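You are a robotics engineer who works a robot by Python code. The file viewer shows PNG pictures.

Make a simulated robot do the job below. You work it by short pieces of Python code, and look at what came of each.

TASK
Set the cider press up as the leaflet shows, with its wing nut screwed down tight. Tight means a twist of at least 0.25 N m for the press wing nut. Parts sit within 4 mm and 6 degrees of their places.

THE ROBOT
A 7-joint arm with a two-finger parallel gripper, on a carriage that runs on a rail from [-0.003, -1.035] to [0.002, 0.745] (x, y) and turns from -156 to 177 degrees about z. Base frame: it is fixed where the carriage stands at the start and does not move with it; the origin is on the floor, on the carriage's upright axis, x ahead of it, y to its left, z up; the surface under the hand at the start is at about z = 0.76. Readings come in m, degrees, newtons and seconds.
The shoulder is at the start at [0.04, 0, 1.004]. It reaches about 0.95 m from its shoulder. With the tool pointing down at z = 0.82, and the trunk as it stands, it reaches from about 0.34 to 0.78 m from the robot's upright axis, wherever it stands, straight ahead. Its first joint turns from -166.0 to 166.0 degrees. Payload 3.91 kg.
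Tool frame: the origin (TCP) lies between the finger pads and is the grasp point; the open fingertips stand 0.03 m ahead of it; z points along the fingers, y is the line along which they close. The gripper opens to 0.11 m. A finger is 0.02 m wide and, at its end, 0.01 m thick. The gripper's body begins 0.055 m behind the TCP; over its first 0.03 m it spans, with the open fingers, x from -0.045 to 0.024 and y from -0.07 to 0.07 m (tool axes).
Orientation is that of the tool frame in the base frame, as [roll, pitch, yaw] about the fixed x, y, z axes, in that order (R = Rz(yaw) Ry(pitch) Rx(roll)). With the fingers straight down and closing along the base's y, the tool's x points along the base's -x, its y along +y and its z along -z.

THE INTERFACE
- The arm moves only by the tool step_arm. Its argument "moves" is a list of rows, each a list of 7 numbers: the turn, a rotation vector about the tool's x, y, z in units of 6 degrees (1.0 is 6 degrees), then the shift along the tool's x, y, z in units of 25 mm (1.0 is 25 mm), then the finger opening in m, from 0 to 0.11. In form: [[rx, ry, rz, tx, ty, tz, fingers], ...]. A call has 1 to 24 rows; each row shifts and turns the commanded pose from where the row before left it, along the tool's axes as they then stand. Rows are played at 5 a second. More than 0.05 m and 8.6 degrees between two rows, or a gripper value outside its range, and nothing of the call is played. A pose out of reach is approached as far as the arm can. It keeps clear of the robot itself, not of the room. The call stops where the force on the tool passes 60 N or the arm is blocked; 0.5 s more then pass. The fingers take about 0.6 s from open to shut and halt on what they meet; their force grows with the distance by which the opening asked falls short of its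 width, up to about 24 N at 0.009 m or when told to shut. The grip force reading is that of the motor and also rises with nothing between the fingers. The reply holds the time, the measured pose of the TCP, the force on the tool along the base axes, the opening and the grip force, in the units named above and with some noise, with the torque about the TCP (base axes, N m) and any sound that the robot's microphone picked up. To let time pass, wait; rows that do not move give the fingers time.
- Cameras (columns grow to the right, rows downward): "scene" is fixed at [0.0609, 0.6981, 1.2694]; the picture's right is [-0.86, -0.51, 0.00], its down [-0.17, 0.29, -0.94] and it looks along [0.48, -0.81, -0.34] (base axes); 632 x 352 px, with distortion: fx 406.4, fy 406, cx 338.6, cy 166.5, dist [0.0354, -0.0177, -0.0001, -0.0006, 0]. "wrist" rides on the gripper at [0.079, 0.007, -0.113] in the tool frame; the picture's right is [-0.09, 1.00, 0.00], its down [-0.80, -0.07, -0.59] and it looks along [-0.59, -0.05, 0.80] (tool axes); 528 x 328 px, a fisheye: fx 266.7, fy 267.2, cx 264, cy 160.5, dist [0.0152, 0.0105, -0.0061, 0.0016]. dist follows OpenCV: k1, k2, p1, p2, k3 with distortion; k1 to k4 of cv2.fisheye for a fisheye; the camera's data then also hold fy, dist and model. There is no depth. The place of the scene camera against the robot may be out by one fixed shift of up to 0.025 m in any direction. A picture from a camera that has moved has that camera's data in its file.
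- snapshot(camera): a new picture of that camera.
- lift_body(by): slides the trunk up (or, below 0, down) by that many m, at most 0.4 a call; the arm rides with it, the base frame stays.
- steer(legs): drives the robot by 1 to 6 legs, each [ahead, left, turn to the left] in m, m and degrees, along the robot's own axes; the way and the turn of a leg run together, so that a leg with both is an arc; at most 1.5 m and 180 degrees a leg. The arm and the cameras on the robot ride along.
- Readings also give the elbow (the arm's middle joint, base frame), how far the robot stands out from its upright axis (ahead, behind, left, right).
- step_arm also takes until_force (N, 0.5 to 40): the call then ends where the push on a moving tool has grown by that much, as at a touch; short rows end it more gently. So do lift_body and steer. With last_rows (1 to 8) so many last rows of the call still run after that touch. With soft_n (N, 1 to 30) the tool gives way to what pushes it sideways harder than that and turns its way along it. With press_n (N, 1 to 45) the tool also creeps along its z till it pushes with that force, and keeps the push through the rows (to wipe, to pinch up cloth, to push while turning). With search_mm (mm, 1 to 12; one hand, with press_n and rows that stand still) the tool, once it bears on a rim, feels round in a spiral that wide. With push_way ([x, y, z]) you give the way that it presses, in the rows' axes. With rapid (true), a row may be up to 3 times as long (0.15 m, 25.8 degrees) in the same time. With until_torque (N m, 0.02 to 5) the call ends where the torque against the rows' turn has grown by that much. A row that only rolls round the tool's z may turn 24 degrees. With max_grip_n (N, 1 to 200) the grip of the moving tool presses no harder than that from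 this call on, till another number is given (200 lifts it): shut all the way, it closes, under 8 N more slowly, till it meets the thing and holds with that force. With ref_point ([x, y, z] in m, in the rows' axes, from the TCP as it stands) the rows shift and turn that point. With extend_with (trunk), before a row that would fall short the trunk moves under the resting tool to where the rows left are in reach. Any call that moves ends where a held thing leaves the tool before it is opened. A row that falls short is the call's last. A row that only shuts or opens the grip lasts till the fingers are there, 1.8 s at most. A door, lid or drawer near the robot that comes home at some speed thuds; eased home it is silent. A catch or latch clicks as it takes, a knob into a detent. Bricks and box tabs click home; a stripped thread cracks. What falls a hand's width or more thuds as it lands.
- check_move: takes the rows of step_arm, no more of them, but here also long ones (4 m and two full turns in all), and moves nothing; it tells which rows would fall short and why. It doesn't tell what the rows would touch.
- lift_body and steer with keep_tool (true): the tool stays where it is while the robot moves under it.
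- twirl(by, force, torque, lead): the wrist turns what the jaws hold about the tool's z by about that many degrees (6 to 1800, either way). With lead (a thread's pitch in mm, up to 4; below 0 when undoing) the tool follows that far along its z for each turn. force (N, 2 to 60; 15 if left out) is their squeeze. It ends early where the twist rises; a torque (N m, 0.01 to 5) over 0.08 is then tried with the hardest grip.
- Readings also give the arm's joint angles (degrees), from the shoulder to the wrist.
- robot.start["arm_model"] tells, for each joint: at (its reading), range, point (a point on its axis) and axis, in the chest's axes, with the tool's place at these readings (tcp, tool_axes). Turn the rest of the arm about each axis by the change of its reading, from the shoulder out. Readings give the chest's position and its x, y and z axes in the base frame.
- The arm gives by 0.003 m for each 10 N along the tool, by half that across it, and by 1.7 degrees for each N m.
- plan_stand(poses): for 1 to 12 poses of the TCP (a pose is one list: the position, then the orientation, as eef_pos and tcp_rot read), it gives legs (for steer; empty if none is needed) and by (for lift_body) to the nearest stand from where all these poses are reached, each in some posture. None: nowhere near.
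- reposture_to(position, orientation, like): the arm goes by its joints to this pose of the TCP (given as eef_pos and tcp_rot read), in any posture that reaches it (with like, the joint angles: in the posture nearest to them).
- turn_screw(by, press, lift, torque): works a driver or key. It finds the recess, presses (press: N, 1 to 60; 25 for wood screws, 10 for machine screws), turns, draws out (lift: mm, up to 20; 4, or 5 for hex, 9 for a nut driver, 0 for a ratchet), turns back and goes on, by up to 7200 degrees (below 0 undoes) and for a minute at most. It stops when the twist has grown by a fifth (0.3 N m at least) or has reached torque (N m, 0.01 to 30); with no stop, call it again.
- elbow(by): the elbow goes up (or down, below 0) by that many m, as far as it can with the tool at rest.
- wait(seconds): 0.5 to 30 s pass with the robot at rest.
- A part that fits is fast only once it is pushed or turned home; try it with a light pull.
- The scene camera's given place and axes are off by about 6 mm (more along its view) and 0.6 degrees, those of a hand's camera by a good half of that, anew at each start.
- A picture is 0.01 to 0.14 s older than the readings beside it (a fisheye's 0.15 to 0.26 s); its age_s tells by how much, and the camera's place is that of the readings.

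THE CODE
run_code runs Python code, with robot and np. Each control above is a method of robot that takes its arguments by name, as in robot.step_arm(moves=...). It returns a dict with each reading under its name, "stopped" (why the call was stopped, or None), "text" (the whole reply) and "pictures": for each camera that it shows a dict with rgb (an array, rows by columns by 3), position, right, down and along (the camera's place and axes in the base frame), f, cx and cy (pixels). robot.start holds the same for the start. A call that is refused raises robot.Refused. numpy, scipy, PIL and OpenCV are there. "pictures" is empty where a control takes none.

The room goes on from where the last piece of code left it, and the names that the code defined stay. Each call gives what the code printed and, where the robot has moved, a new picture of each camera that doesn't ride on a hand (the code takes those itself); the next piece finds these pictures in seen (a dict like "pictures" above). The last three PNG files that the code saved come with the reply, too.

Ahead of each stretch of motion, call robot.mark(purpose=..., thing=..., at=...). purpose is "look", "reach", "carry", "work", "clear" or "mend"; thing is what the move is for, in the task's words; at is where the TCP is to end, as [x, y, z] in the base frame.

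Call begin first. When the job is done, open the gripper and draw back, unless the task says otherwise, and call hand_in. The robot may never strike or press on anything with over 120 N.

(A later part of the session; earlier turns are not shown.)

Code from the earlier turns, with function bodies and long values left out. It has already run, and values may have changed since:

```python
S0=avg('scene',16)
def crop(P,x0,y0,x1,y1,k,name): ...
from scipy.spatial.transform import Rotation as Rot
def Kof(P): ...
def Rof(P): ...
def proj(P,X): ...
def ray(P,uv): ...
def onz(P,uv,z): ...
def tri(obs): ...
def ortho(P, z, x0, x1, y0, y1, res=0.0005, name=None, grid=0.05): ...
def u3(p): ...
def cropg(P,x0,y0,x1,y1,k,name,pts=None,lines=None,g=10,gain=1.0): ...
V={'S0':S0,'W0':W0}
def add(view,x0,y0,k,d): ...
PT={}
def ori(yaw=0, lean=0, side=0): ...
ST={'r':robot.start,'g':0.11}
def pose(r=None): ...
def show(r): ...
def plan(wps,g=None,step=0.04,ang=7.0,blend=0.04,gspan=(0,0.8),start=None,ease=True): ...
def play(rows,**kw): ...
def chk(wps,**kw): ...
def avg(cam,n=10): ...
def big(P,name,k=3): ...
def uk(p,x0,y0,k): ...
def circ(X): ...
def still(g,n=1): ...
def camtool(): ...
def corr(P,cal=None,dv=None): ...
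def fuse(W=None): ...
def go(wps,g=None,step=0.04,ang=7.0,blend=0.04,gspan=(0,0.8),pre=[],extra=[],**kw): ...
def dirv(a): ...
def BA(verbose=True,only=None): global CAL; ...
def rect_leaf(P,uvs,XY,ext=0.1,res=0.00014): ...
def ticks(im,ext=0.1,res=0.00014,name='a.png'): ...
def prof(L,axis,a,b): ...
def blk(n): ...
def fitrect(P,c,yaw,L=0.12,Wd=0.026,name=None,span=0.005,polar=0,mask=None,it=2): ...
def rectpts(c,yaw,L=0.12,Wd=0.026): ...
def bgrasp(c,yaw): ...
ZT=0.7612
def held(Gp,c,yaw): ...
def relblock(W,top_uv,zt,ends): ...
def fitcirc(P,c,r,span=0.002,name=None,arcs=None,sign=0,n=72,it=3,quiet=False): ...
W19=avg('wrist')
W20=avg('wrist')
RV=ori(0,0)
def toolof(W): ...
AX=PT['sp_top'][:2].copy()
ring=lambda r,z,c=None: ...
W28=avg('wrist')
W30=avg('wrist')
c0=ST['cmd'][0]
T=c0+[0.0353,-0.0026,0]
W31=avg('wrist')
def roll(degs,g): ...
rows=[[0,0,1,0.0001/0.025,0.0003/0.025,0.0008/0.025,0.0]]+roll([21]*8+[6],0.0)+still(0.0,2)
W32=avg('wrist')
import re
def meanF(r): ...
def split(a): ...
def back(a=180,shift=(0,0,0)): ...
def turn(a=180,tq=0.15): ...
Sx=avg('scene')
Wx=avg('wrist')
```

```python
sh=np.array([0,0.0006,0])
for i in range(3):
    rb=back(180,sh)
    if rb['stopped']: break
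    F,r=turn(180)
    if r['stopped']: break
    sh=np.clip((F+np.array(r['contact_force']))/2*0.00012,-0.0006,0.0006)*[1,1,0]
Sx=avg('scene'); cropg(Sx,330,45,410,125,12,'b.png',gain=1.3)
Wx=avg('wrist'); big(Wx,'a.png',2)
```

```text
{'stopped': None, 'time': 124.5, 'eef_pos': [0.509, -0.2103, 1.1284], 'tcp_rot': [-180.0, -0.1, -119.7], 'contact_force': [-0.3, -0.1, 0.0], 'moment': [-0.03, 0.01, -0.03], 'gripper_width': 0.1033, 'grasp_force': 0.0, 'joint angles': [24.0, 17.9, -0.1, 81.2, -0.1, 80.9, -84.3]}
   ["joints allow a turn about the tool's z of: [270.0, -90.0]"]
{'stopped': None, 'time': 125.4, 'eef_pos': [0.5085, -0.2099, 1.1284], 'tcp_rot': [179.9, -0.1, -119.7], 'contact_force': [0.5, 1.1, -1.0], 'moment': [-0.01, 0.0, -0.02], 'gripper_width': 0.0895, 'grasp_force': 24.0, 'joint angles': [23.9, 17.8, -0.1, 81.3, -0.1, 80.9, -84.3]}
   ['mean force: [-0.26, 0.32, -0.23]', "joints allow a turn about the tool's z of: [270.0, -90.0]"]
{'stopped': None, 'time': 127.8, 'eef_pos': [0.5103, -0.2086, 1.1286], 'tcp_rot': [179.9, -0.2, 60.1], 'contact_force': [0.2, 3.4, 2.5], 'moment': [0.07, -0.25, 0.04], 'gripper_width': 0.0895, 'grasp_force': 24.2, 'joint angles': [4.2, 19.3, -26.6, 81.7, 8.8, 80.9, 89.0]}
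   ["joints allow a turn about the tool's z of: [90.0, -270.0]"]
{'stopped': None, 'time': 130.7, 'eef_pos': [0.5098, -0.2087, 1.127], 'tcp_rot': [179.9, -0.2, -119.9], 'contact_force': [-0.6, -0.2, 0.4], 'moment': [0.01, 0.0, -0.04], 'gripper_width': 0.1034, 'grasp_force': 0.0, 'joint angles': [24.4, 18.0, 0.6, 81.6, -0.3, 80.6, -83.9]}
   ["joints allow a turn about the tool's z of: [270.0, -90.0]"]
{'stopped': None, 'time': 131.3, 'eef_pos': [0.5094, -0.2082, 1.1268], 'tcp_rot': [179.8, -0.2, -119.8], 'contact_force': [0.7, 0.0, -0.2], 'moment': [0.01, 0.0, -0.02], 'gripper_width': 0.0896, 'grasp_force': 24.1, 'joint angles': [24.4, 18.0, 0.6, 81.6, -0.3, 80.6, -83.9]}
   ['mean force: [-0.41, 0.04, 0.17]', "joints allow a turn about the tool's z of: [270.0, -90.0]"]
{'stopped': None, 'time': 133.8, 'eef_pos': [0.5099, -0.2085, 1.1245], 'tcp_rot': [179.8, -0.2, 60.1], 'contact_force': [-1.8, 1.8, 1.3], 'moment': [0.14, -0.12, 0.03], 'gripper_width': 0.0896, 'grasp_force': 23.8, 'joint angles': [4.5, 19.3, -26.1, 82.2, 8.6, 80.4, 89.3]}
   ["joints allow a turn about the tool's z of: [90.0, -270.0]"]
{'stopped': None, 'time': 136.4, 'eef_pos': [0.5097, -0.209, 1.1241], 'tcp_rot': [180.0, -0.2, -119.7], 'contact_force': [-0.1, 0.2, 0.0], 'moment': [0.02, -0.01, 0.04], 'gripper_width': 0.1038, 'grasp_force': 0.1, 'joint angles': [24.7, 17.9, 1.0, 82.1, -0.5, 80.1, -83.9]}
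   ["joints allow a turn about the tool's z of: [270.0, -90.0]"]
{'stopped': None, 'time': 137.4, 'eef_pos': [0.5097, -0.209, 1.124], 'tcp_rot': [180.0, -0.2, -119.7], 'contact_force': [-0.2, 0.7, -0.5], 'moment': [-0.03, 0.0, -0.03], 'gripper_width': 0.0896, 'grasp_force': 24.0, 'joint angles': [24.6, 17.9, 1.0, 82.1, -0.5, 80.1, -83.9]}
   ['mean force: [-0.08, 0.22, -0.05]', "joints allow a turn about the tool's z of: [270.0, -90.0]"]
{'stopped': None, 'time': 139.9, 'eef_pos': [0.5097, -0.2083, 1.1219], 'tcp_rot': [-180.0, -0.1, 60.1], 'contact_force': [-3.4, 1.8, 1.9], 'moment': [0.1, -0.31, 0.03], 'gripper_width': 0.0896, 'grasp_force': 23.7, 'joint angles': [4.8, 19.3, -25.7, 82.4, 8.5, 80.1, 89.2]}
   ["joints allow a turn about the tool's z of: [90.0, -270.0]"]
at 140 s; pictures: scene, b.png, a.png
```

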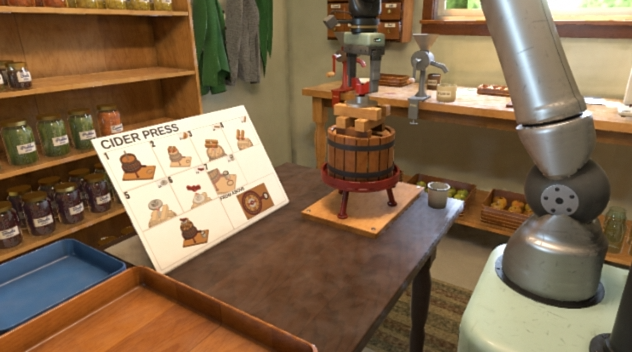

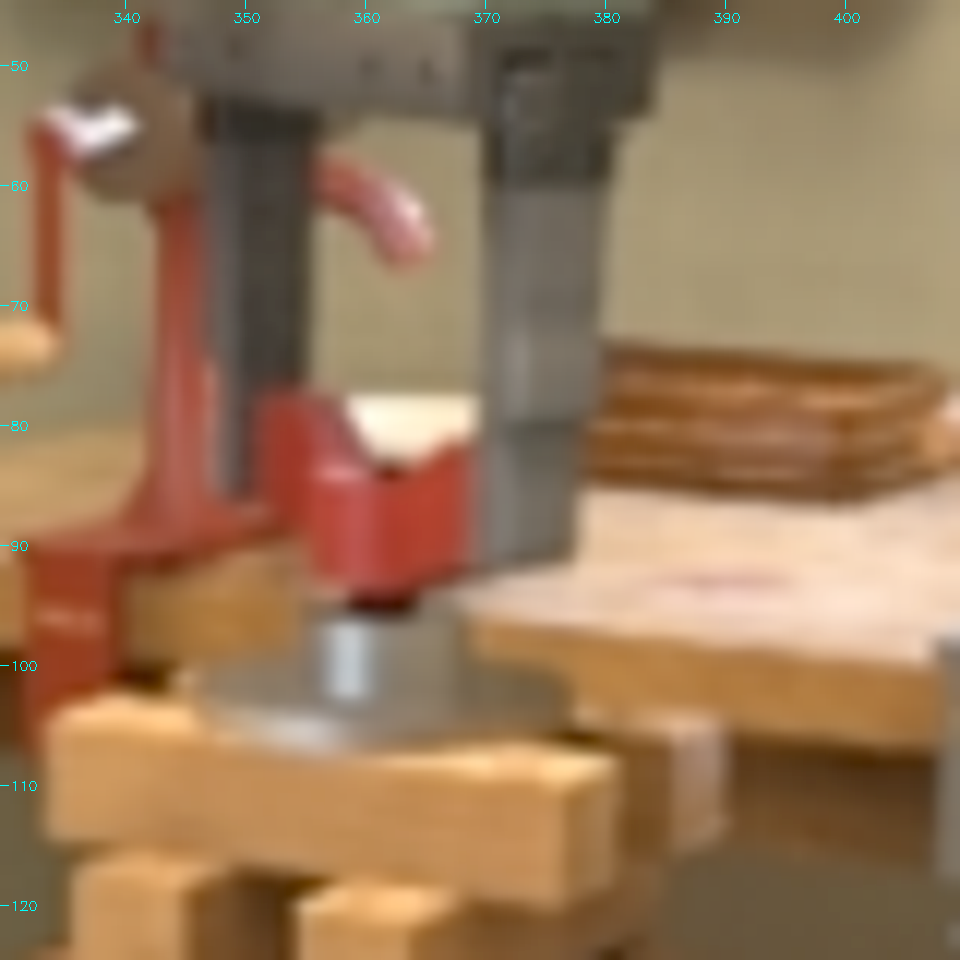

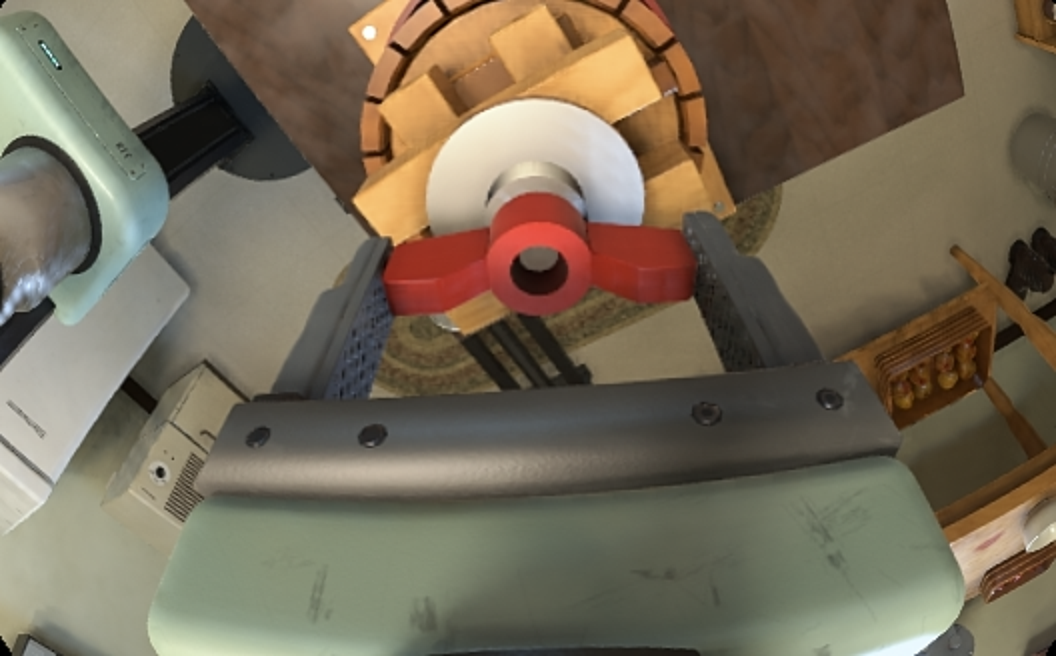

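```python
rb=back(180,(-0.0002,0.0001,0.0003)); F,r=turn(180)
Sx=avg('scene'); cropg(Sx,345,72,380,107,28,'b.png',gain=1.3,g=5)
Wx=avg('wrist'); cropg(Wx,220,65,320,165,10,'a.png',gain=1.3)
print(np.round(Sx['f32'][91:100,358:366,0])); print(np.round(Sx['f32'][91:100,358:366,2]))
for z in (1.0755,1.080): print(z,proj(corr(Sx),np.r_[AX,z]+0.017*dirv(116)))
```

```text
{'stopped': None, 'time': 142.6, 'eef_pos': [0.511, -0.2078, 1.1207], 'tcp_rot': [179.7, -0.1, -119.6], 'contact_force': [-1.1, -0.7, -0.2], 'moment': [-0.02, -0.01, 0.0], 'gripper_width': 0.1038, 'grasp_force': 0.1, 'joint angles': [24.9, 18.1, 1.4, 82.2, -0.7, 79.8, -83.9]}
   ["joints allow a turn about the tool's z of: [270.0, -90.0]"]
{'stopped': None, 'time': 143.5, 'eef_pos': [0.5105, -0.2076, 1.1206], 'tcp_rot': [179.7, -0.2, -119.8], 'contact_force': [-0.4, 0.3, -1.3], 'moment': [0.01, -0.02, 0.0], 'gripper_width': 0.0896, 'grasp_force': 23.5, 'joint angles': [24.9, 18.1, 1.4, 82.3, -0.7, 80.0, -83.7]}
   ['mean force: [-0.71, 0.15, 0.36]', "joints allow a turn about the tool's z of: [270.0, -90.0]"]
{'stopped': None, 'time': 145.9, 'eef_pos': [0.5091, -0.2092, 1.1191], 'tcp_rot': [179.6, -0.1, 60.2], 'contact_force': [-2.0, -0.5, 1.3], 'moment': [0.08, -0.23, -0.04], 'gripper_width': 0.0896, 'grasp_force': 24.3, 'joint angles': [4.9, 19.1, -25.4, 83.1, 8.2, 79.3, 89.2]}
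   ["joints allow a turn about the tool's z of: [90.0, -270.0]"]
[[167. 172. 166. 158. 154. 157. 161. 164.]
 [166. 172. 165. 156. 151. 153. 156. 156.]
 [159. 167. 160. 153. 148. 140. 135. 130.]
 [137. 142. 141. 147. 146. 119. 102. 104.]
 [ 94.  81.  79.  85.  84.  68.  74. 100.]
 [108.  96.  80.  68.  64.  66.  83. 103.]
 [173. 171. 140. 116. 108. 107. 110. 113.]
 [176. 182. 148. 124. 116. 115. 115. 114.]
 [171. 178. 144. 120. 114. 114. 115. 115.]]
[[ 44.  54.  49.  37.  28.  27.  30.  32.]
 [ 45.  55.  49.  36.  28.  29.  32.  34.]
 [ 48.  58.  51.  42.  36.  30.  29.  29.]
 [ 48.  54.  53.  58.  57.  35.  25.  33.]
 [ 37.  25.  22.  26.  26.  13.  24.  55.]
 [ 82.  73.  54.  36.  29.  31.  49.  70.]
 [169. 169. 132.  99.  83.  78.  78.  80.]
 [182. 190. 148. 111.  92.  85.  81.  79.]
 [181. 191. 147. 109.  91.  84.  80.  78.]]
1.0755 [361.73    96.8791]
1.08 [361.7828  95.0355]
at 146 s; pictures: scene, b.png, a.png
```

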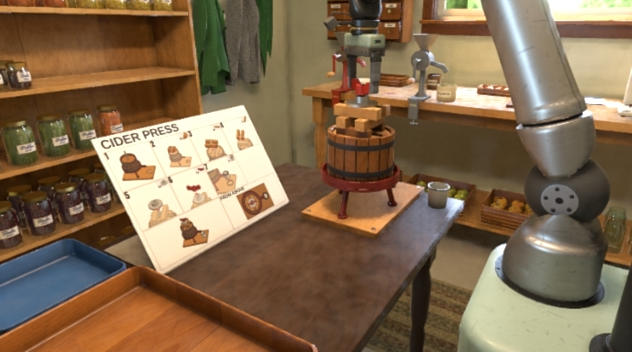

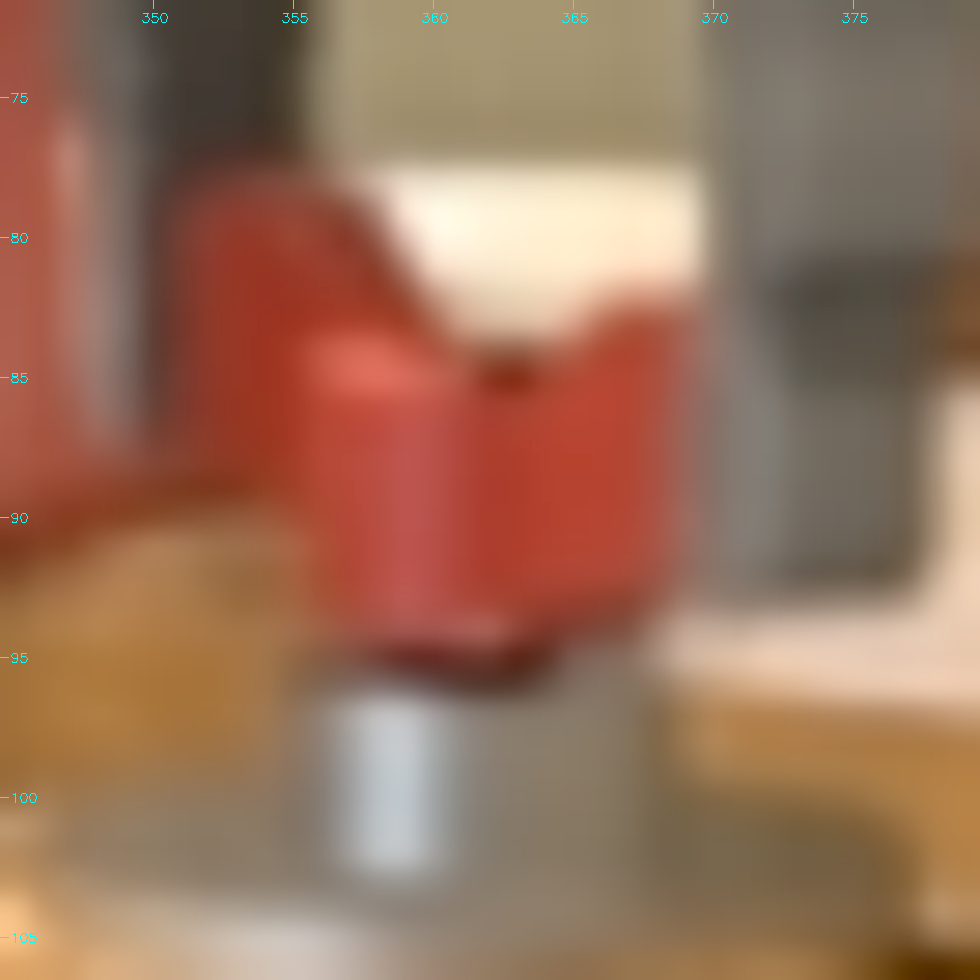

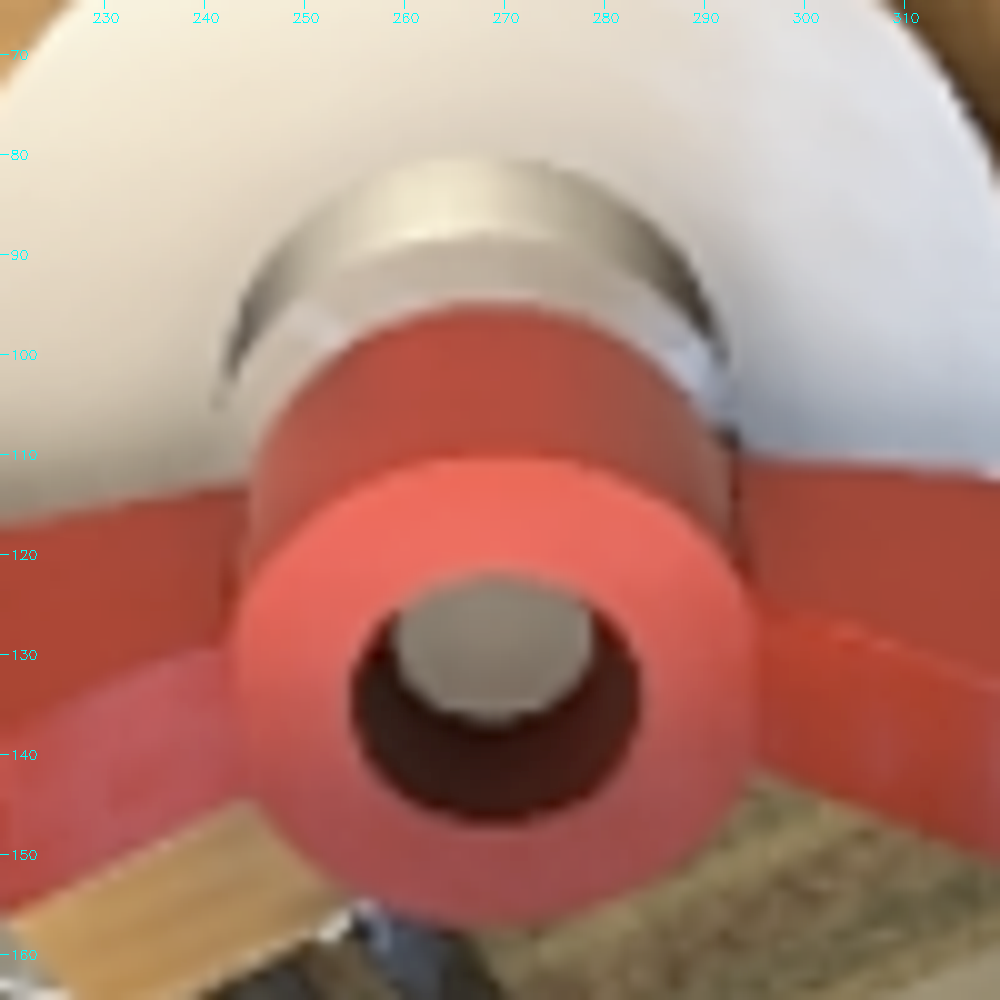

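```python
rb=back(180,(-0.0002,0,0.0003)); F,r=turn(180)
if not r['stopped']:
    rb=back(180,(0,0,0.0003))
    r=play(still(0.0)); assert abs(r['gripper_width']-0.0893)<0.002
    r=play(roll([7.5]*24,0.0),press_n=1.5,until_torque=0.15)
Sx=avg('scene'); cropg(Sx,330,60,400,130,14,'b.png',gain=1.3,g=5)
Wx=avg('wrist'); big(Wx,'a.png',2)
```

```text
{'stopped': None, 'time': 148.6, 'eef_pos': [0.5095, -0.2077, 1.1179], 'tcp_rot': [179.7, -0.3, -119.8], 'contact_force': [-0.7, 1.0, -0.1], 'moment': [-0.04, -0.01, 0.0], 'gripper_width': 0.1038, 'grasp_force': 0.0, 'joint angles': [25.0, 18.1, 1.6, 82.7, -0.7, 79.5, -83.6]}
   ["joints allow a turn about the tool's z of: [270.0, -90.0]"]
{'stopped': None, 'time': 149.6, 'eef_pos': [0.5093, -0.208, 1.1179], 'tcp_rot': [179.6, -0.4, -119.8], 'contact_force': [1.1, 0.0, -0.3], 'moment': [0.14, 0.13, -0.01], 'gripper_width': 0.0896, 'grasp_force': 23.7, 'joint angles': [25.0, 18.1, 1.6, 82.7, -0.7, 79.5, -83.6]}
   ['mean force: [-0.12, -0.06, 0.03]', "joints allow a turn about the tool's z of: [270.0, -90.0]"]
{'stopped': None, 'time': 152.0, 'eef_pos': [0.5089, -0.209, 1.1166], 'tcp_rot': [179.7, 0.0, 60.3], 'contact_force': [-2.9, -2.6, 2.5], 'moment': [0.06, -0.24, 0.03], 'gripper_width': 0.0896, 'grasp_force': 23.7, 'joint angles': [4.9, 19.2, -25.3, 83.4, 8.2, 78.9, 89.3]}
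   ["joints allow a turn about the tool's z of: [90.0, -270.0]"]
{'stopped': None, 'time': 154.7, 'eef_pos': [0.5094, -0.2088, 1.1161], 'tcp_rot': [179.8, -0.3, -119.8], 'contact_force': [0.8, 0.4, -0.3], 'moment': [0.01, -0.04, -0.01], 'gripper_width': 0.1037, 'grasp_force': 0.1, 'joint angles': [25.2, 18.1, 1.8, 83.1, -0.8, 79.0, -83.5]}
   ["joints allow a turn about the tool's z of: [270.0, -90.0]"]
{'stopped': None, 'time': 155.6, 'eef_pos': [0.5094, -0.2076, 1.1161], 'tcp_rot': [179.8, -0.2, -120.0], 'contact_force': [-1.1, 0.7, 0.9], 'moment': [-0.02, 0.0, 0.01], 'gripper_width': 0.0897, 'grasp_force': 24.0, 'joint angles': [25.2, 18.1, 1.8, 83.1, -0.7, 79.0, -83.5]}
   ['mean force: [-0.38, 0.01, 0.2]', "joints allow a turn about the tool's z of: [270.0, -90.0]"]
{'stopped': None, 'time': 160.8, 'eef_pos': [0.5096, -0.2089, 1.1143], 'tcp_rot': [180.0, 0.2, 60.2], 'contact_force': [-3.7, -0.8, 1.6], 'moment': [-0.35, -0.82, 0.05], 'gripper_width': 0.0897, 'grasp_force': 24.1, 'joint angles': [4.9, 19.3, -25.3, 83.7, 8.2, 78.7, 89.3]}
   ["joints allow a turn about the tool's z of: [90.0, -270.0]"]
at 161 s; pictures: scene, b.png, a.png
```

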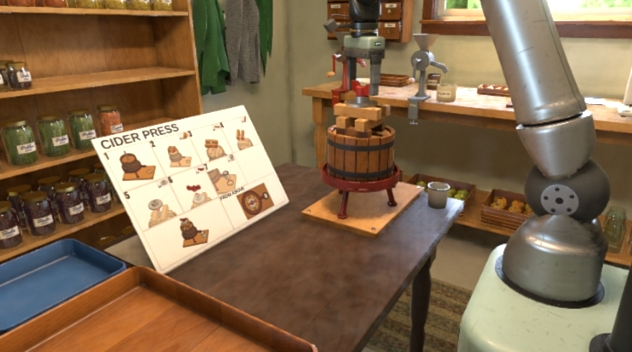

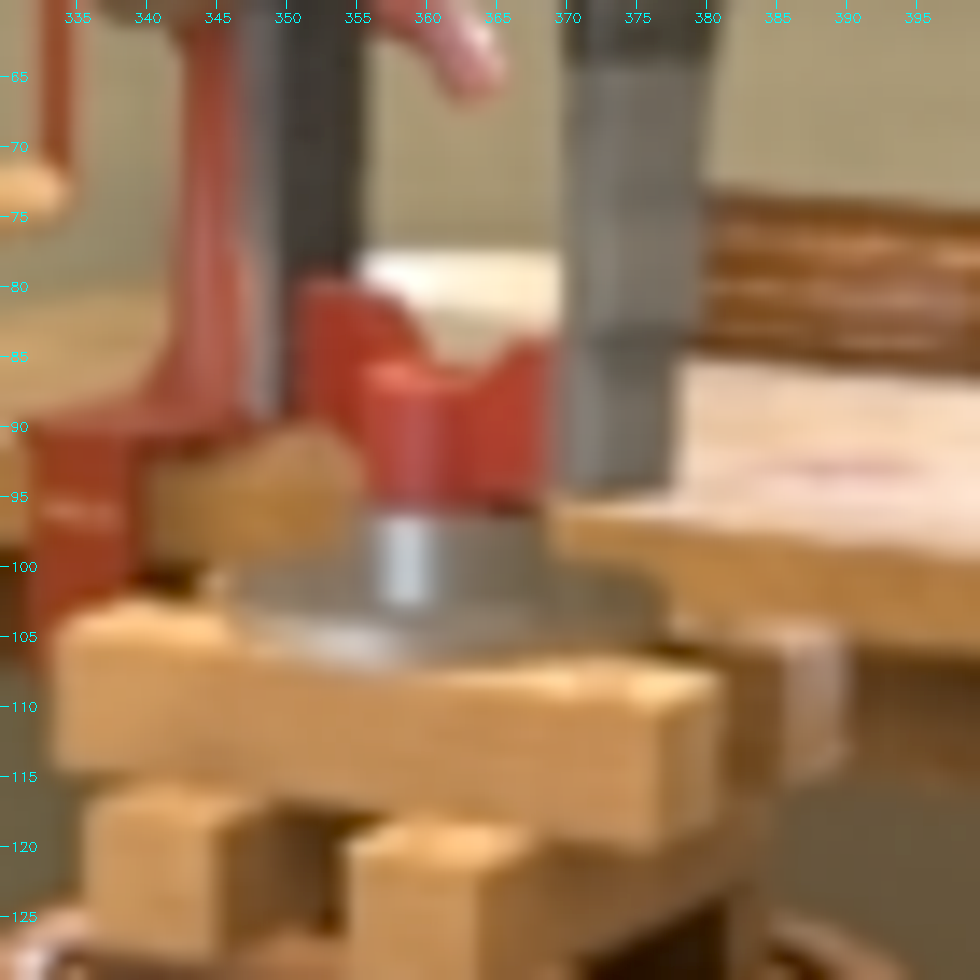

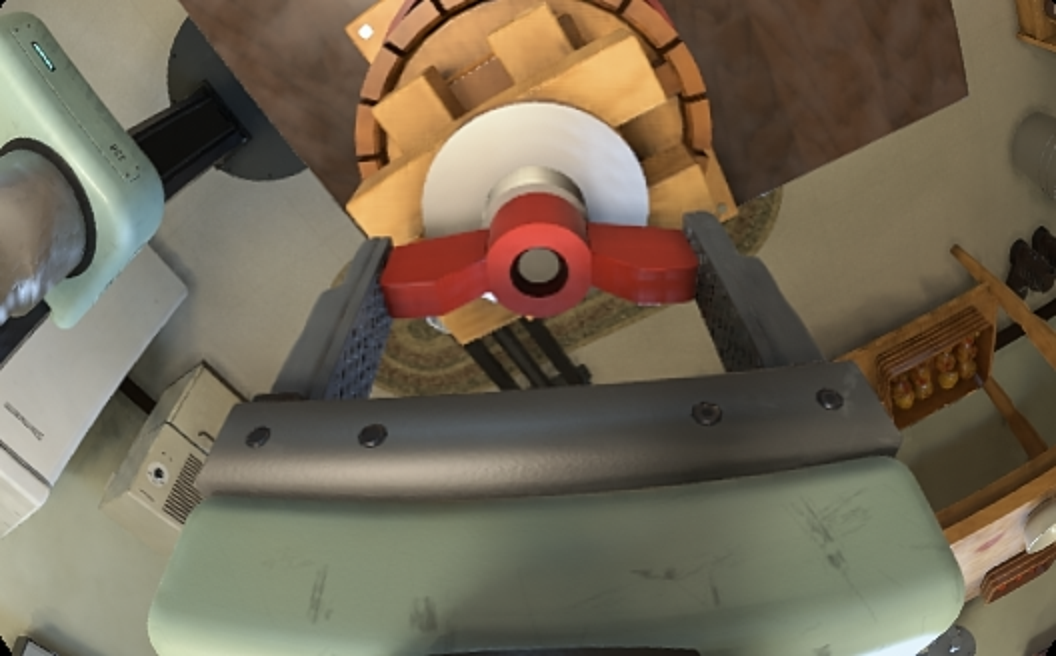

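```python
r=play(roll([4]*15,0.0),press_n=1.5,until_torque=0.3)
Sx=avg('scene'); cropg(Sx,330,60,400,130,14,'b.png',gain=1.3,g=5)
Wx=avg('wrist'); big(Wx,'a.png',2)
```

```text
{'stopped': None, 'time': 164.2, 'eef_pos': [0.5098, -0.2086, 1.1139], 'tcp_rot': [179.9, 0.4, 0.2], 'contact_force': [-2.2, -1.8, 2.3], 'moment': [0.03, 0.04, 0.03], 'gripper_width': 0.0897, 'grasp_force': 23.8, 'joint angles': [-2.3, 21.1, -35.5, 83.4, 12.0, 79.7, 146.2]}
   ["joints allow a turn about the tool's z of: [30.0, -330.0]"]
at 164 s; pictures: scene, b.png, a.png
```

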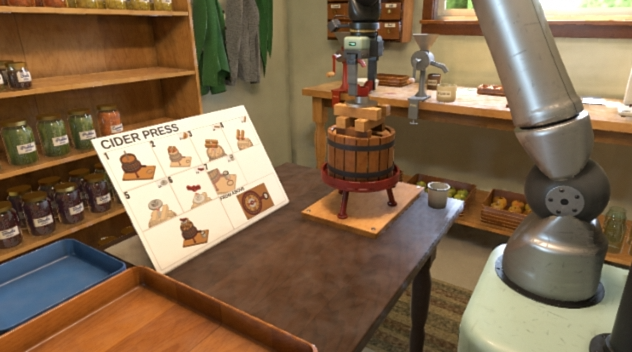

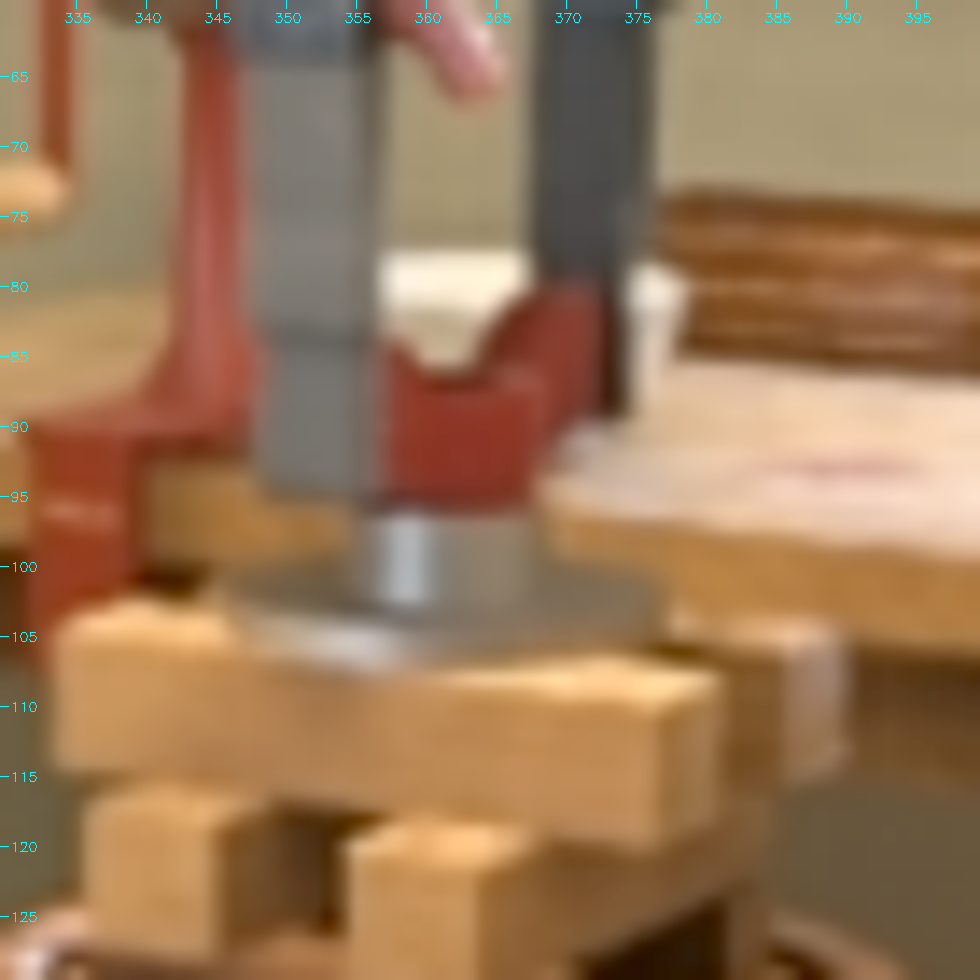

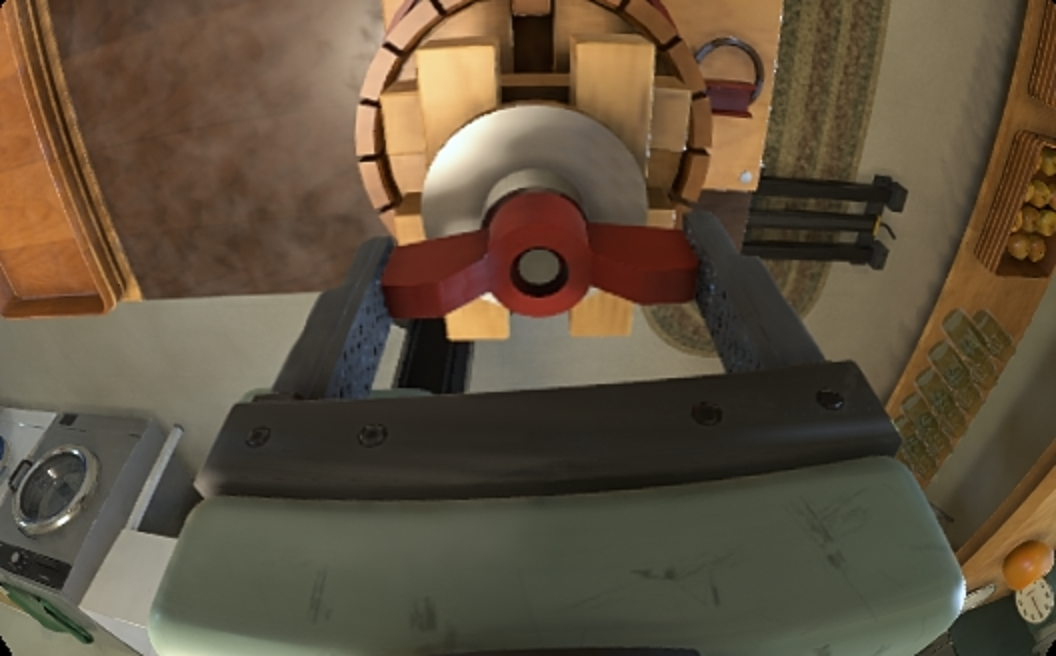

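```python
R=pose()[1]; rows=still(0.104)+roll(split(-180),0.104)
rows[1][3:6]=[float(v) for v in R.T@np.array([-0.0003,-0.0001,0.0003])/0.025]
w=np.degrees(R.T@[0.002,-0.0065,0])/6; rows[1][0]=float(w[0]); rows[1][1]=float(w[1])
play(rows)
r=play(still(0.0)); assert abs(r['gripper_width']-0.0893)<0.002
r=play(roll([7.5]*24,0.0),press_n=1.5,until_torque=0.25)
Sx=avg('scene'); cropg(Sx,330,60,400,130,14,'b.png',gain=1.3,g=5)
Wx=avg('wrist'); big(Wx,'a.png',2)
```

```text
{'stopped': None, 'time': 167.0, 'eef_pos': [0.5096, -0.2084, 1.1137], 'tcp_rot': [179.8, 0.3, -179.7], 'contact_force': [0.8, 0.2, -0.9], 'moment': [0.0, 0.0, 0.01], 'gripper_width': 0.1032, 'grasp_force': 0.0, 'joint angles': [18.8, 17.9, -6.9, 84.0, 2.5, 78.0, -26.2]}
   ["joints allow a turn about the tool's z of: [210.0, -150.0]"]
{'stopped': None, 'time': 167.9, 'eef_pos': [0.5096, -0.2087, 1.1137], 'tcp_rot': [179.9, 0.4, -179.6], 'contact_force': [-0.4, -0.1, -1.3], 'moment': [-0.44, -0.26, 0.01], 'gripper_width': 0.09, 'grasp_force': 23.9, 'joint angles': [18.8, 17.9, -6.9, 84.0, 2.5, 78.0, -26.3]}
   ['mean force: [-0.13, -0.45, 0.27]', "joints allow a turn about the tool's z of: [210.0, -150.0]"]
{'stopped': 'stopped in row 5: the torque grew by the amount asked; the commanded pose is now the measured one', 'time': 169.3, 'eef_pos': [0.5096, -0.2086, 1.1134], 'tcp_rot': [179.9, 0.4, 159.8], 'contact_force': [1.6, -0.3, 0.8], 'moment': [0.21, 0.18, -0.25], 'gripper_width': 0.09, 'grasp_force': 23.6, 'joint angles': [16.5, 17.9, -9.9, 84.1, 3.3, 77.8, -6.4]}
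   ["joints allow a turn about the tool's z of: [190.0, -170.0]", 'stopped in row 5: the torque grew by the amount asked; the commanded pose is now the measured one']
at 169 s; pictures: scene, b.png, a.png
```

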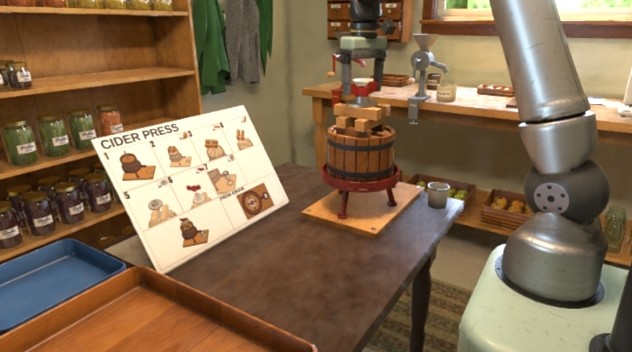

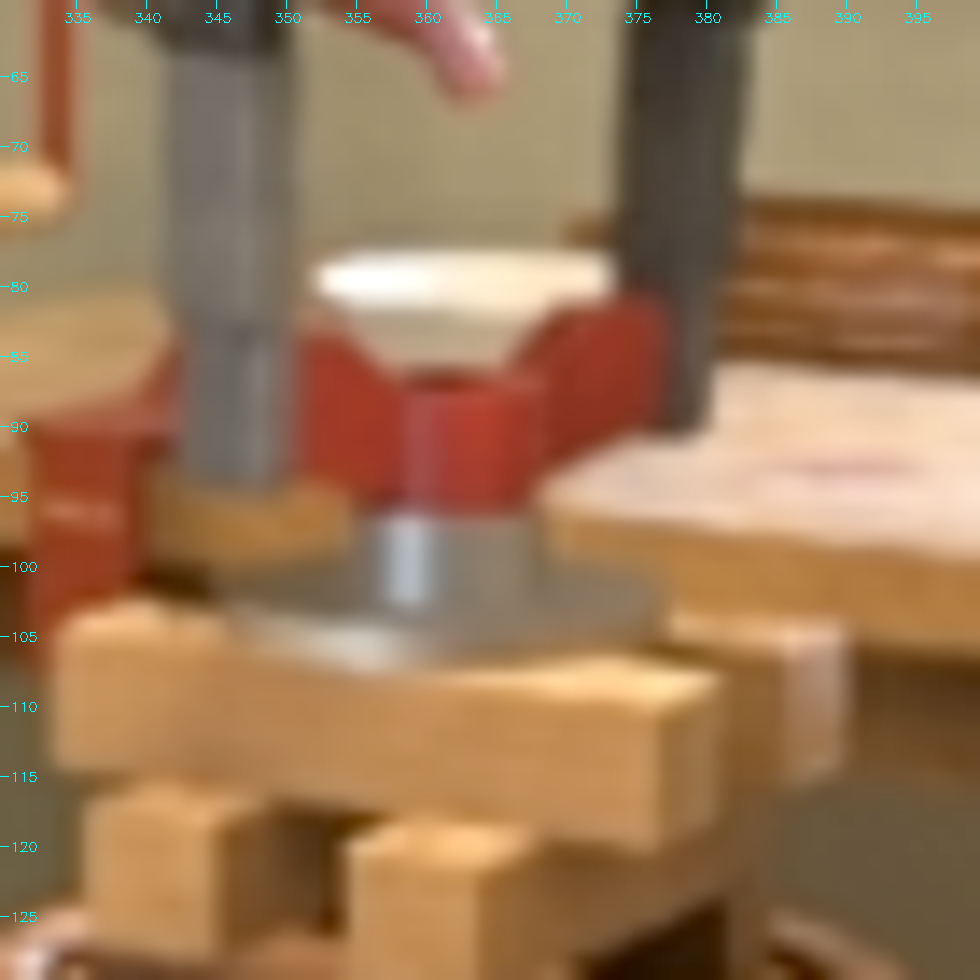

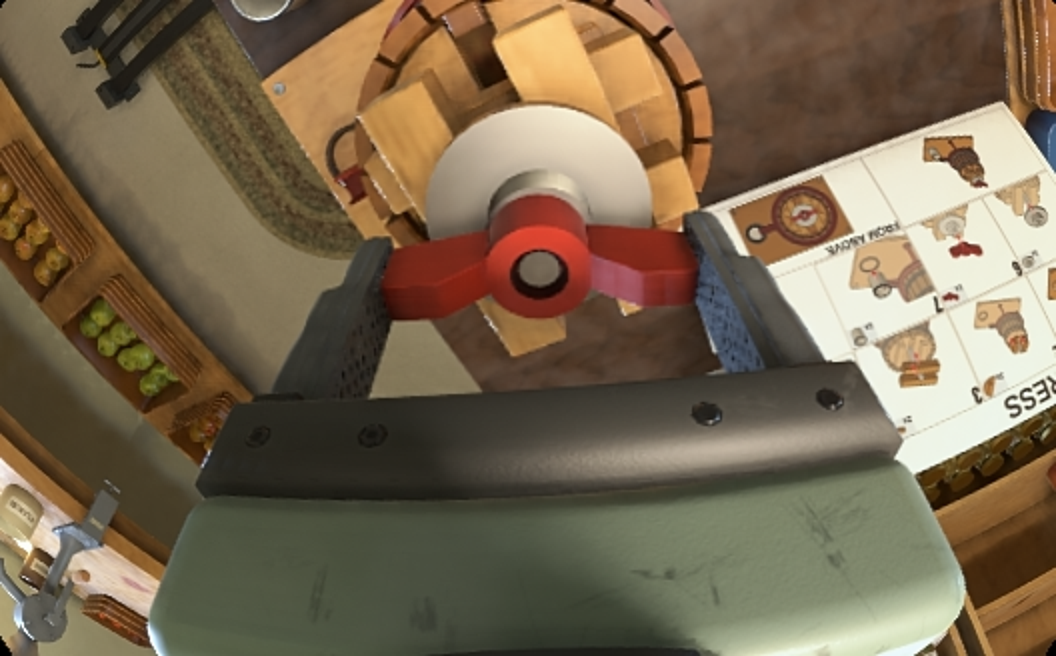

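```python
r=play(roll([1.5,1.5],0.0)+still(0.0,1))
```

```text
{'stopped': None, 'time': 170.1, 'eef_pos': [0.5096, -0.2086, 1.1134], 'tcp_rot': [179.8, 0.3, 158.2], 'contact_force': [0.4, 0.6, 0.0], 'moment': [-0.02, 0.12, 0.43], 'gripper_width': 0.09, 'grasp_force': 23.7, 'joint angles': [16.3, 17.9, -10.2, 84.2, 3.4, 77.8, -4.8]}
   ["joints allow a turn about the tool's z of: [220.0, -180.0]"]
at 170 s; pictures: scene
```

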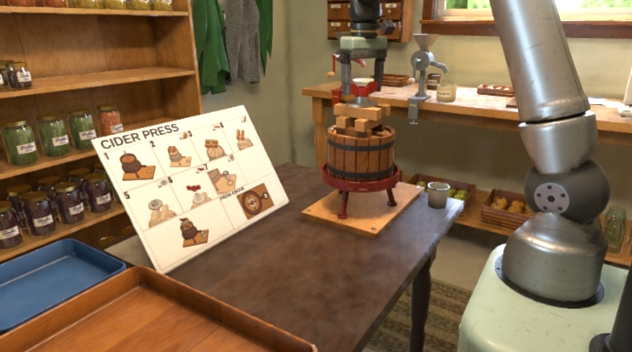

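```python
show(robot.wait(seconds=0.5))
V['W30']=W30; V['W31']=W31; V['W32']=W32
add('W30',0,0,3,{'screw2':(450,56),'screw4':(518,328),'g0':(821,72),'g1':(736,77),'g17':(903,93),'g2':(664,116),'g3':(612,176),'g4':(587,242),'g5':(591,311),'leaf_bl':(1377,377)})
add('W32',0,0,3,{'screw2':(1117,241),'g7':(1024,117),'g8':(985,43),'g5':(1018,268)})
add('W28',0,0,3,{'screw1':(1263,366),'nut':(812,317.5)})
add('W29',0,0,3,{'screw1':(1321,446),'nut':(806,405)})
cropg(W30,150,35,205,100,14,'a.png',gain=1.4); cropg(W32,335,5,390,60,14,'b.png',gain=1.4); cropg(W20,152,42,205,100,14,'c.png',gain=1.4)
```

```text
{'stopped': None, 'time': 170.6, 'eef_pos': [0.5096, -0.2086, 1.1134], 'tcp_rot': [179.8, 0.3, 158.0], 'contact_force': [-0.8, 0.2, 0.4], 'moment': [0.02, -0.18, 0.37], 'gripper_width': 0.09, 'grasp_force': 24.3, 'joint angles': [16.2, 17.9, -10.2, 84.2, 3.4, 77.8, -4.6]}
   ['mean force: [0.06, -0.53, 0.33]']
at 171 s; pictures: scene, a.png, b.png, c.png
```

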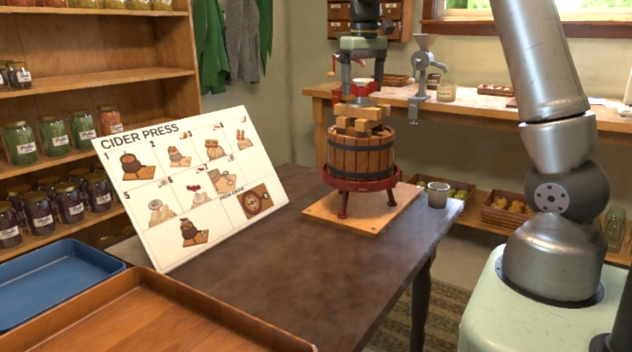

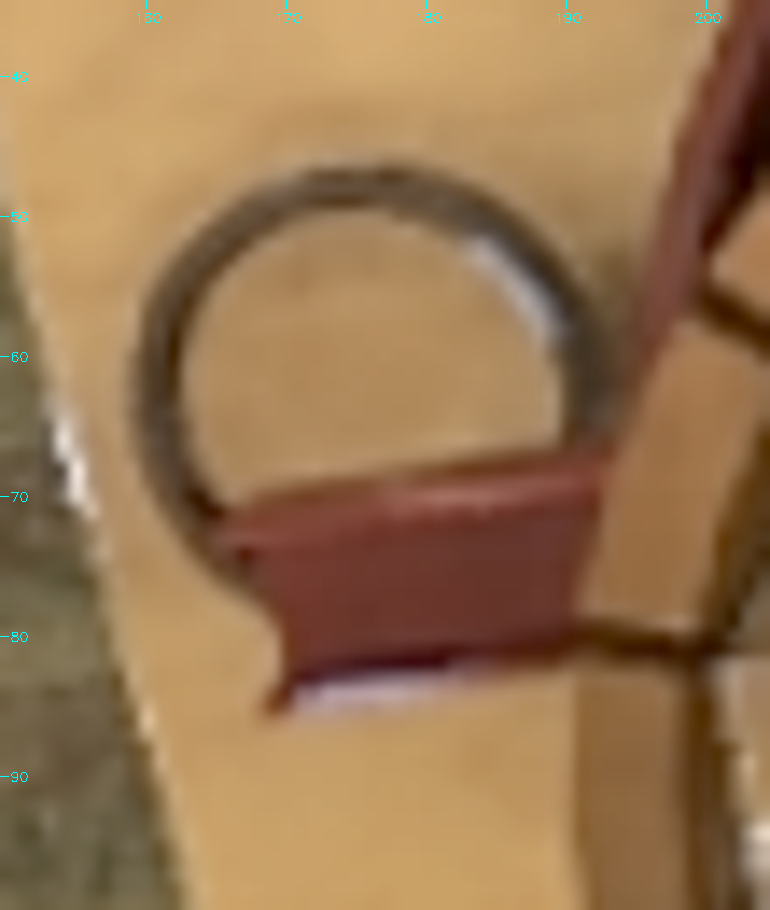

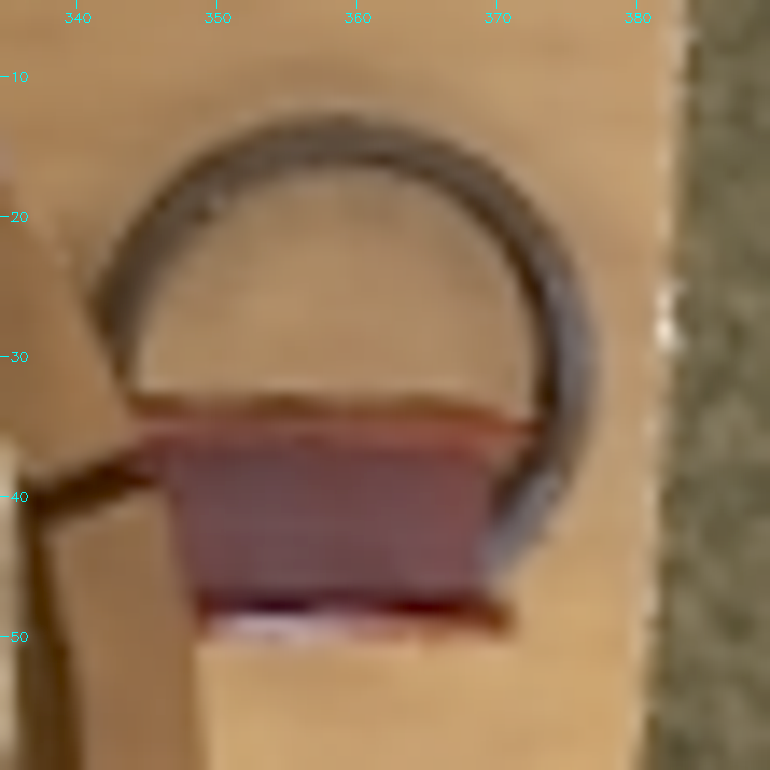

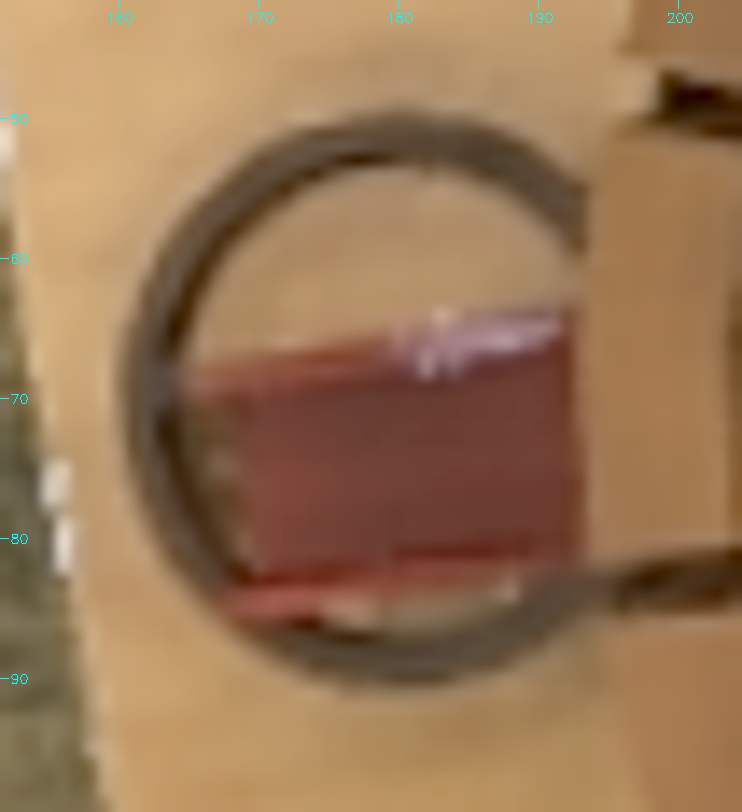

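```python
r=play(roll([1.5,1.5],0.0)+still(0.0,2))
add('W30',150,35,14,{'spt_n':(215,535),'spt_f':(262,710),'spf_n':(250,560),'spf_f':(285,680)})
add('W32',335,5,14,{'spt_f':(540,433),'spt_n':(517,630),'spf_f':(500,460),'spf_n':(482,598)})
add('W20',152,42,14,{'spt_n':(183,385),'spt_f':(218,610),'spf_n':(232,402),'spf_f':(256,585)})
add('W6',150,20,10,{'spt_n':(243,700),'spt_f':(272,880),'spf_n':(279,716),'spf_f':(303,855)})
BA(only=('sp','cup','scr','board'))
for nm,x0,y0,k,pi,po in [('W30',150,35,14,[(183,370),(215,280),(280,228),(350,212),(430,228),(550,345),(563,420),(195,480)],[(132,380),(175,260),(260,190),(360,165),(470,195),(570,290),(160,510),(235,595)]),('W20',152,42,14,[(182,340),(230,240),(310,185),(400,168),(500,195),(560,240),(190,500),(400,638),(490,612)],[(120,380),(165,250),(270,145),(400,113),(520,142),(150,540),(260,650),(400,690),(530,655)]),('W6',150,20,10,[(240,720),(275,620),(385,562),(490,598),(410,914),(500,888),(255,830)],[(190,740),(235,605),(385,517),(520,565),(405,957),(530,915),(235,880)])]:
    print(nm,circ(onz(corr(V[nm]),uk(pi,x0,y0,k),0.779))[:2],circ(onz(corr(V[nm]),uk(po,x0,y0,k),0.779))[:2])
cu=PT['cup']; Ls=[ring(0.029,cu[2],cu[:2]),ring(0.025,ZT,cu[:2])]
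cropg(W28,50,110,170,225,9,'a.png',lines=[proj(corr(W28),L) for L in Ls],gain=1.3)
cropg(S0,415,170,465,220,18,'b.png',lines=[proj(corr(S0),L) for L in Ls],gain=1.2)
cropg(W19,470,140,528,215,14,'c.png')
```

```text
{'stopped': None, 'time': 171.5, 'eef_pos': [0.5096, -0.2085, 1.1134], 'tcp_rot': [179.8, 0.5, 155.4], 'contact_force': [0.2, -0.5, 0.1], 'moment': [-0.12, -0.08, 0.51], 'gripper_width': 0.09, 'grasp_force': 23.7, 'joint angles': [15.9, 17.9, -10.6, 84.2, 3.5, 77.7, -2.1]}
   ['mean force: [-0.13, -0.74, 0.54]', "joints allow a turn about the tool's z of: [220.0, -180.0]"]
W0 [-0.1  0.5  0.8] [ 0.02 -0.01 -0.05]
W1 [-0.4 -0.5  1.4] [0.02 0.02 0.01]
W3 [ 0.4  0.5 -4.9] [ 0.03 -0.03 -0.04]
W4 [0.9 0.3 2.3] [-0.03  0.11  0.06]
W5 [-1.   0.   0.6] [ 0.13 -0.14  0.05]
W6 [ 0.  -0.  -0.6] [-0.06 -0.06 -0.17]
W9 [ 1.  -1.   5.6] [-0.02 -0.   -0.09]
W11 [-0.2  0.1  0.5] [-0.02 -0.09  0.14]
W12 [ 0.  -0.5 -0. ] [ 0.11 -0.01  0.07]
W8 [ 0.7 -0.6 -0.4] [-0.07  0.02 -0.01]
W13 [0.2 0.7 0.2] [-0.03  0.07  0.03]
W14 [-0.9  0.1 -0.3] [0.03 0.1  0.  ]
W16 [ 0.3 -0.4 -0. ] [-0.03 -0.03 -0.09]
W17 [-1.8  0.9 -0.2] [-0.03  0.03 -0.04]
W19 [-0.5 -0.6 -0.2] [ 0.06 -0.09  0.01]
W20 [-0.7 -0.4 -0.9] [-0.1   0.07 -0.15]
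W22 [-0.8 -0.8 -0.6] [ 0.11 -0.08 -0.03]
W25 [ 0.6 -0.   0.2] [-0.06  0.08 -0.02]
W26 [ 0.1  0.  -0.1] [-0.05  0.05  0.06]
W28 [ 0.2 -0.1  0.3] [-0.04  0.02 -0.  ]
W29 [ 0.  -0.1 -0.4] [ 0.01 -0.05  0.  ]
W30 [ 0.3  0.8 -0.1] [ 0.1  -0.02  0.19]
W32 [10.  -0.1 -5.4] [-0.09  0.04  0.11]
scene [0.0175 0.0163 0.0048] [-0.2362  0.1499 -0.4374] wrist [-0.0032 -0.0009 -0.0062] [-0.5401 -0.0165  0.301 ] cost 650.4970993376148 855
sd [0.0016 0.0017 0.0013] [0.0003 0.0005 0.0007] [0.0638 0.0514 0.0641]
board_fl [ 0.6192 -0.0917  0.7773] sd [0.6 0.6 0.9] {'W1': 0.0, 'S0': 0.4, 'W3': 0.2, 'W4': 0.2, 'W9': 0.2, 'W19': 0.2}
board_nl [ 0.3996 -0.09    0.7773] sd [1.  1.2 1. ] {'S0': 0.4, 'W0': 0.3}
board_nr [ 0.3996 -0.4239  0.7773] sd [0.9 0.9 1. ] {'W5': 0.4, 'S0': 0.3, 'W6': 0.5}
cup [ 0.3364 -0.3524  0.821 ] sd [0.9 1.2 1.6] {'W0': 0.5, 'S0': 0.4, 'W5': 0.2}
screw1 [ 0.4143 -0.1049  0.7798] sd [0.5 0.4 0.8] {'S0': 0.2, 'W0': 0.3, 'W11': 0.6, 'W12': 0.4, 'W16': 0.0, 'W22': 0.1, 'W25': 0.0, 'W28': 0.2, 'W29': 0.3}
screw2 [ 0.4136 -0.4099  0.7798] sd [0.7 0.5 0.8] {'W0': 0.1, 'S0': 0.5, 'W5': 0.3, 'W6': 1.2, 'W8': 0.1, 'W11': 0.5, 'W20': 0.1, 'W25': 0.4, 'W26': 0.3, 'W30': 1.0, 'W32': 5.5}
screw3 [ 0.6043 -0.1059  0.7798] sd [0.6 0.6 0.8] {'W1': 0.2, 'S0': 0.4, 'W3': 0.3, 'W4': 0.3, 'W9': 0.4, 'W13': 0.2, 'W19': 0.2}
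screw4 [ 0.6038 -0.411   0.7798] sd [0.8 0.6 0.8] {'W5': 0.8, 'W6': 0.7, 'W8': 0.2, 'W20': 0.7, 'W26': 0.2, 'W30': 1.0}
sp_top [ 0.5086 -0.2102  1.0951] sd [0.4 0.3 0.8] {'W5': 0.1, 'W0': 1.0, 'S0': 0.4, 'W6': 0.3, 'W8': 0.1, 'W11': 0.5, 'W12': 0.3, 'W14': 0.1, 'W17': 0.3, 'W20': 0.5, 'W26': 0.1}
spf_f [ 0.5214 -0.3718  0.8487] sd [1.  2.  5.2] {'W30': 1.0, 'W32': 0.5, 'W20': 0.3, 'W6': 0.9}
spf_n [ 0.5035 -0.3741  0.8418] sd [0.9 2.5 6.6] {'W30': 3.3, 'W32': 0.9, 'W20': 0.4, 'W6': 1.1}
spt_f [ 0.5241 -0.3769  0.8471] sd [1.  2.2 5.7] {'W30': 1.6, 'W32': 0.6, 'W20': 0.7, 'W6': 0.6}
spt_n [ 0.5008 -0.3771  0.8459] sd [0.8 2.5 6.3] {'W30': 2.0, 'W32': 1.0, 'W20': 0.4, 'W6': 1.2}
W30 (array([ 0.5085, -0.3787]), np.float64(0.027601599323030752)) (array([ 0.5089, -0.379 ]), np.float64(0.03422473658334257))
W20 (array([ 0.51 , -0.379]), np.float64(0.02771932012109026)) (array([ 0.5101, -0.3792]), np.float64(0.03414407476273095))
W6 (array([ 0.5108, -0.3787]), np.float64(0.027508175931485235)) (array([ 0.5107, -0.3794]), np.float64(0.03442616936659605))
at 172 s; pictures: scene, a.png, b.png, c.png
```

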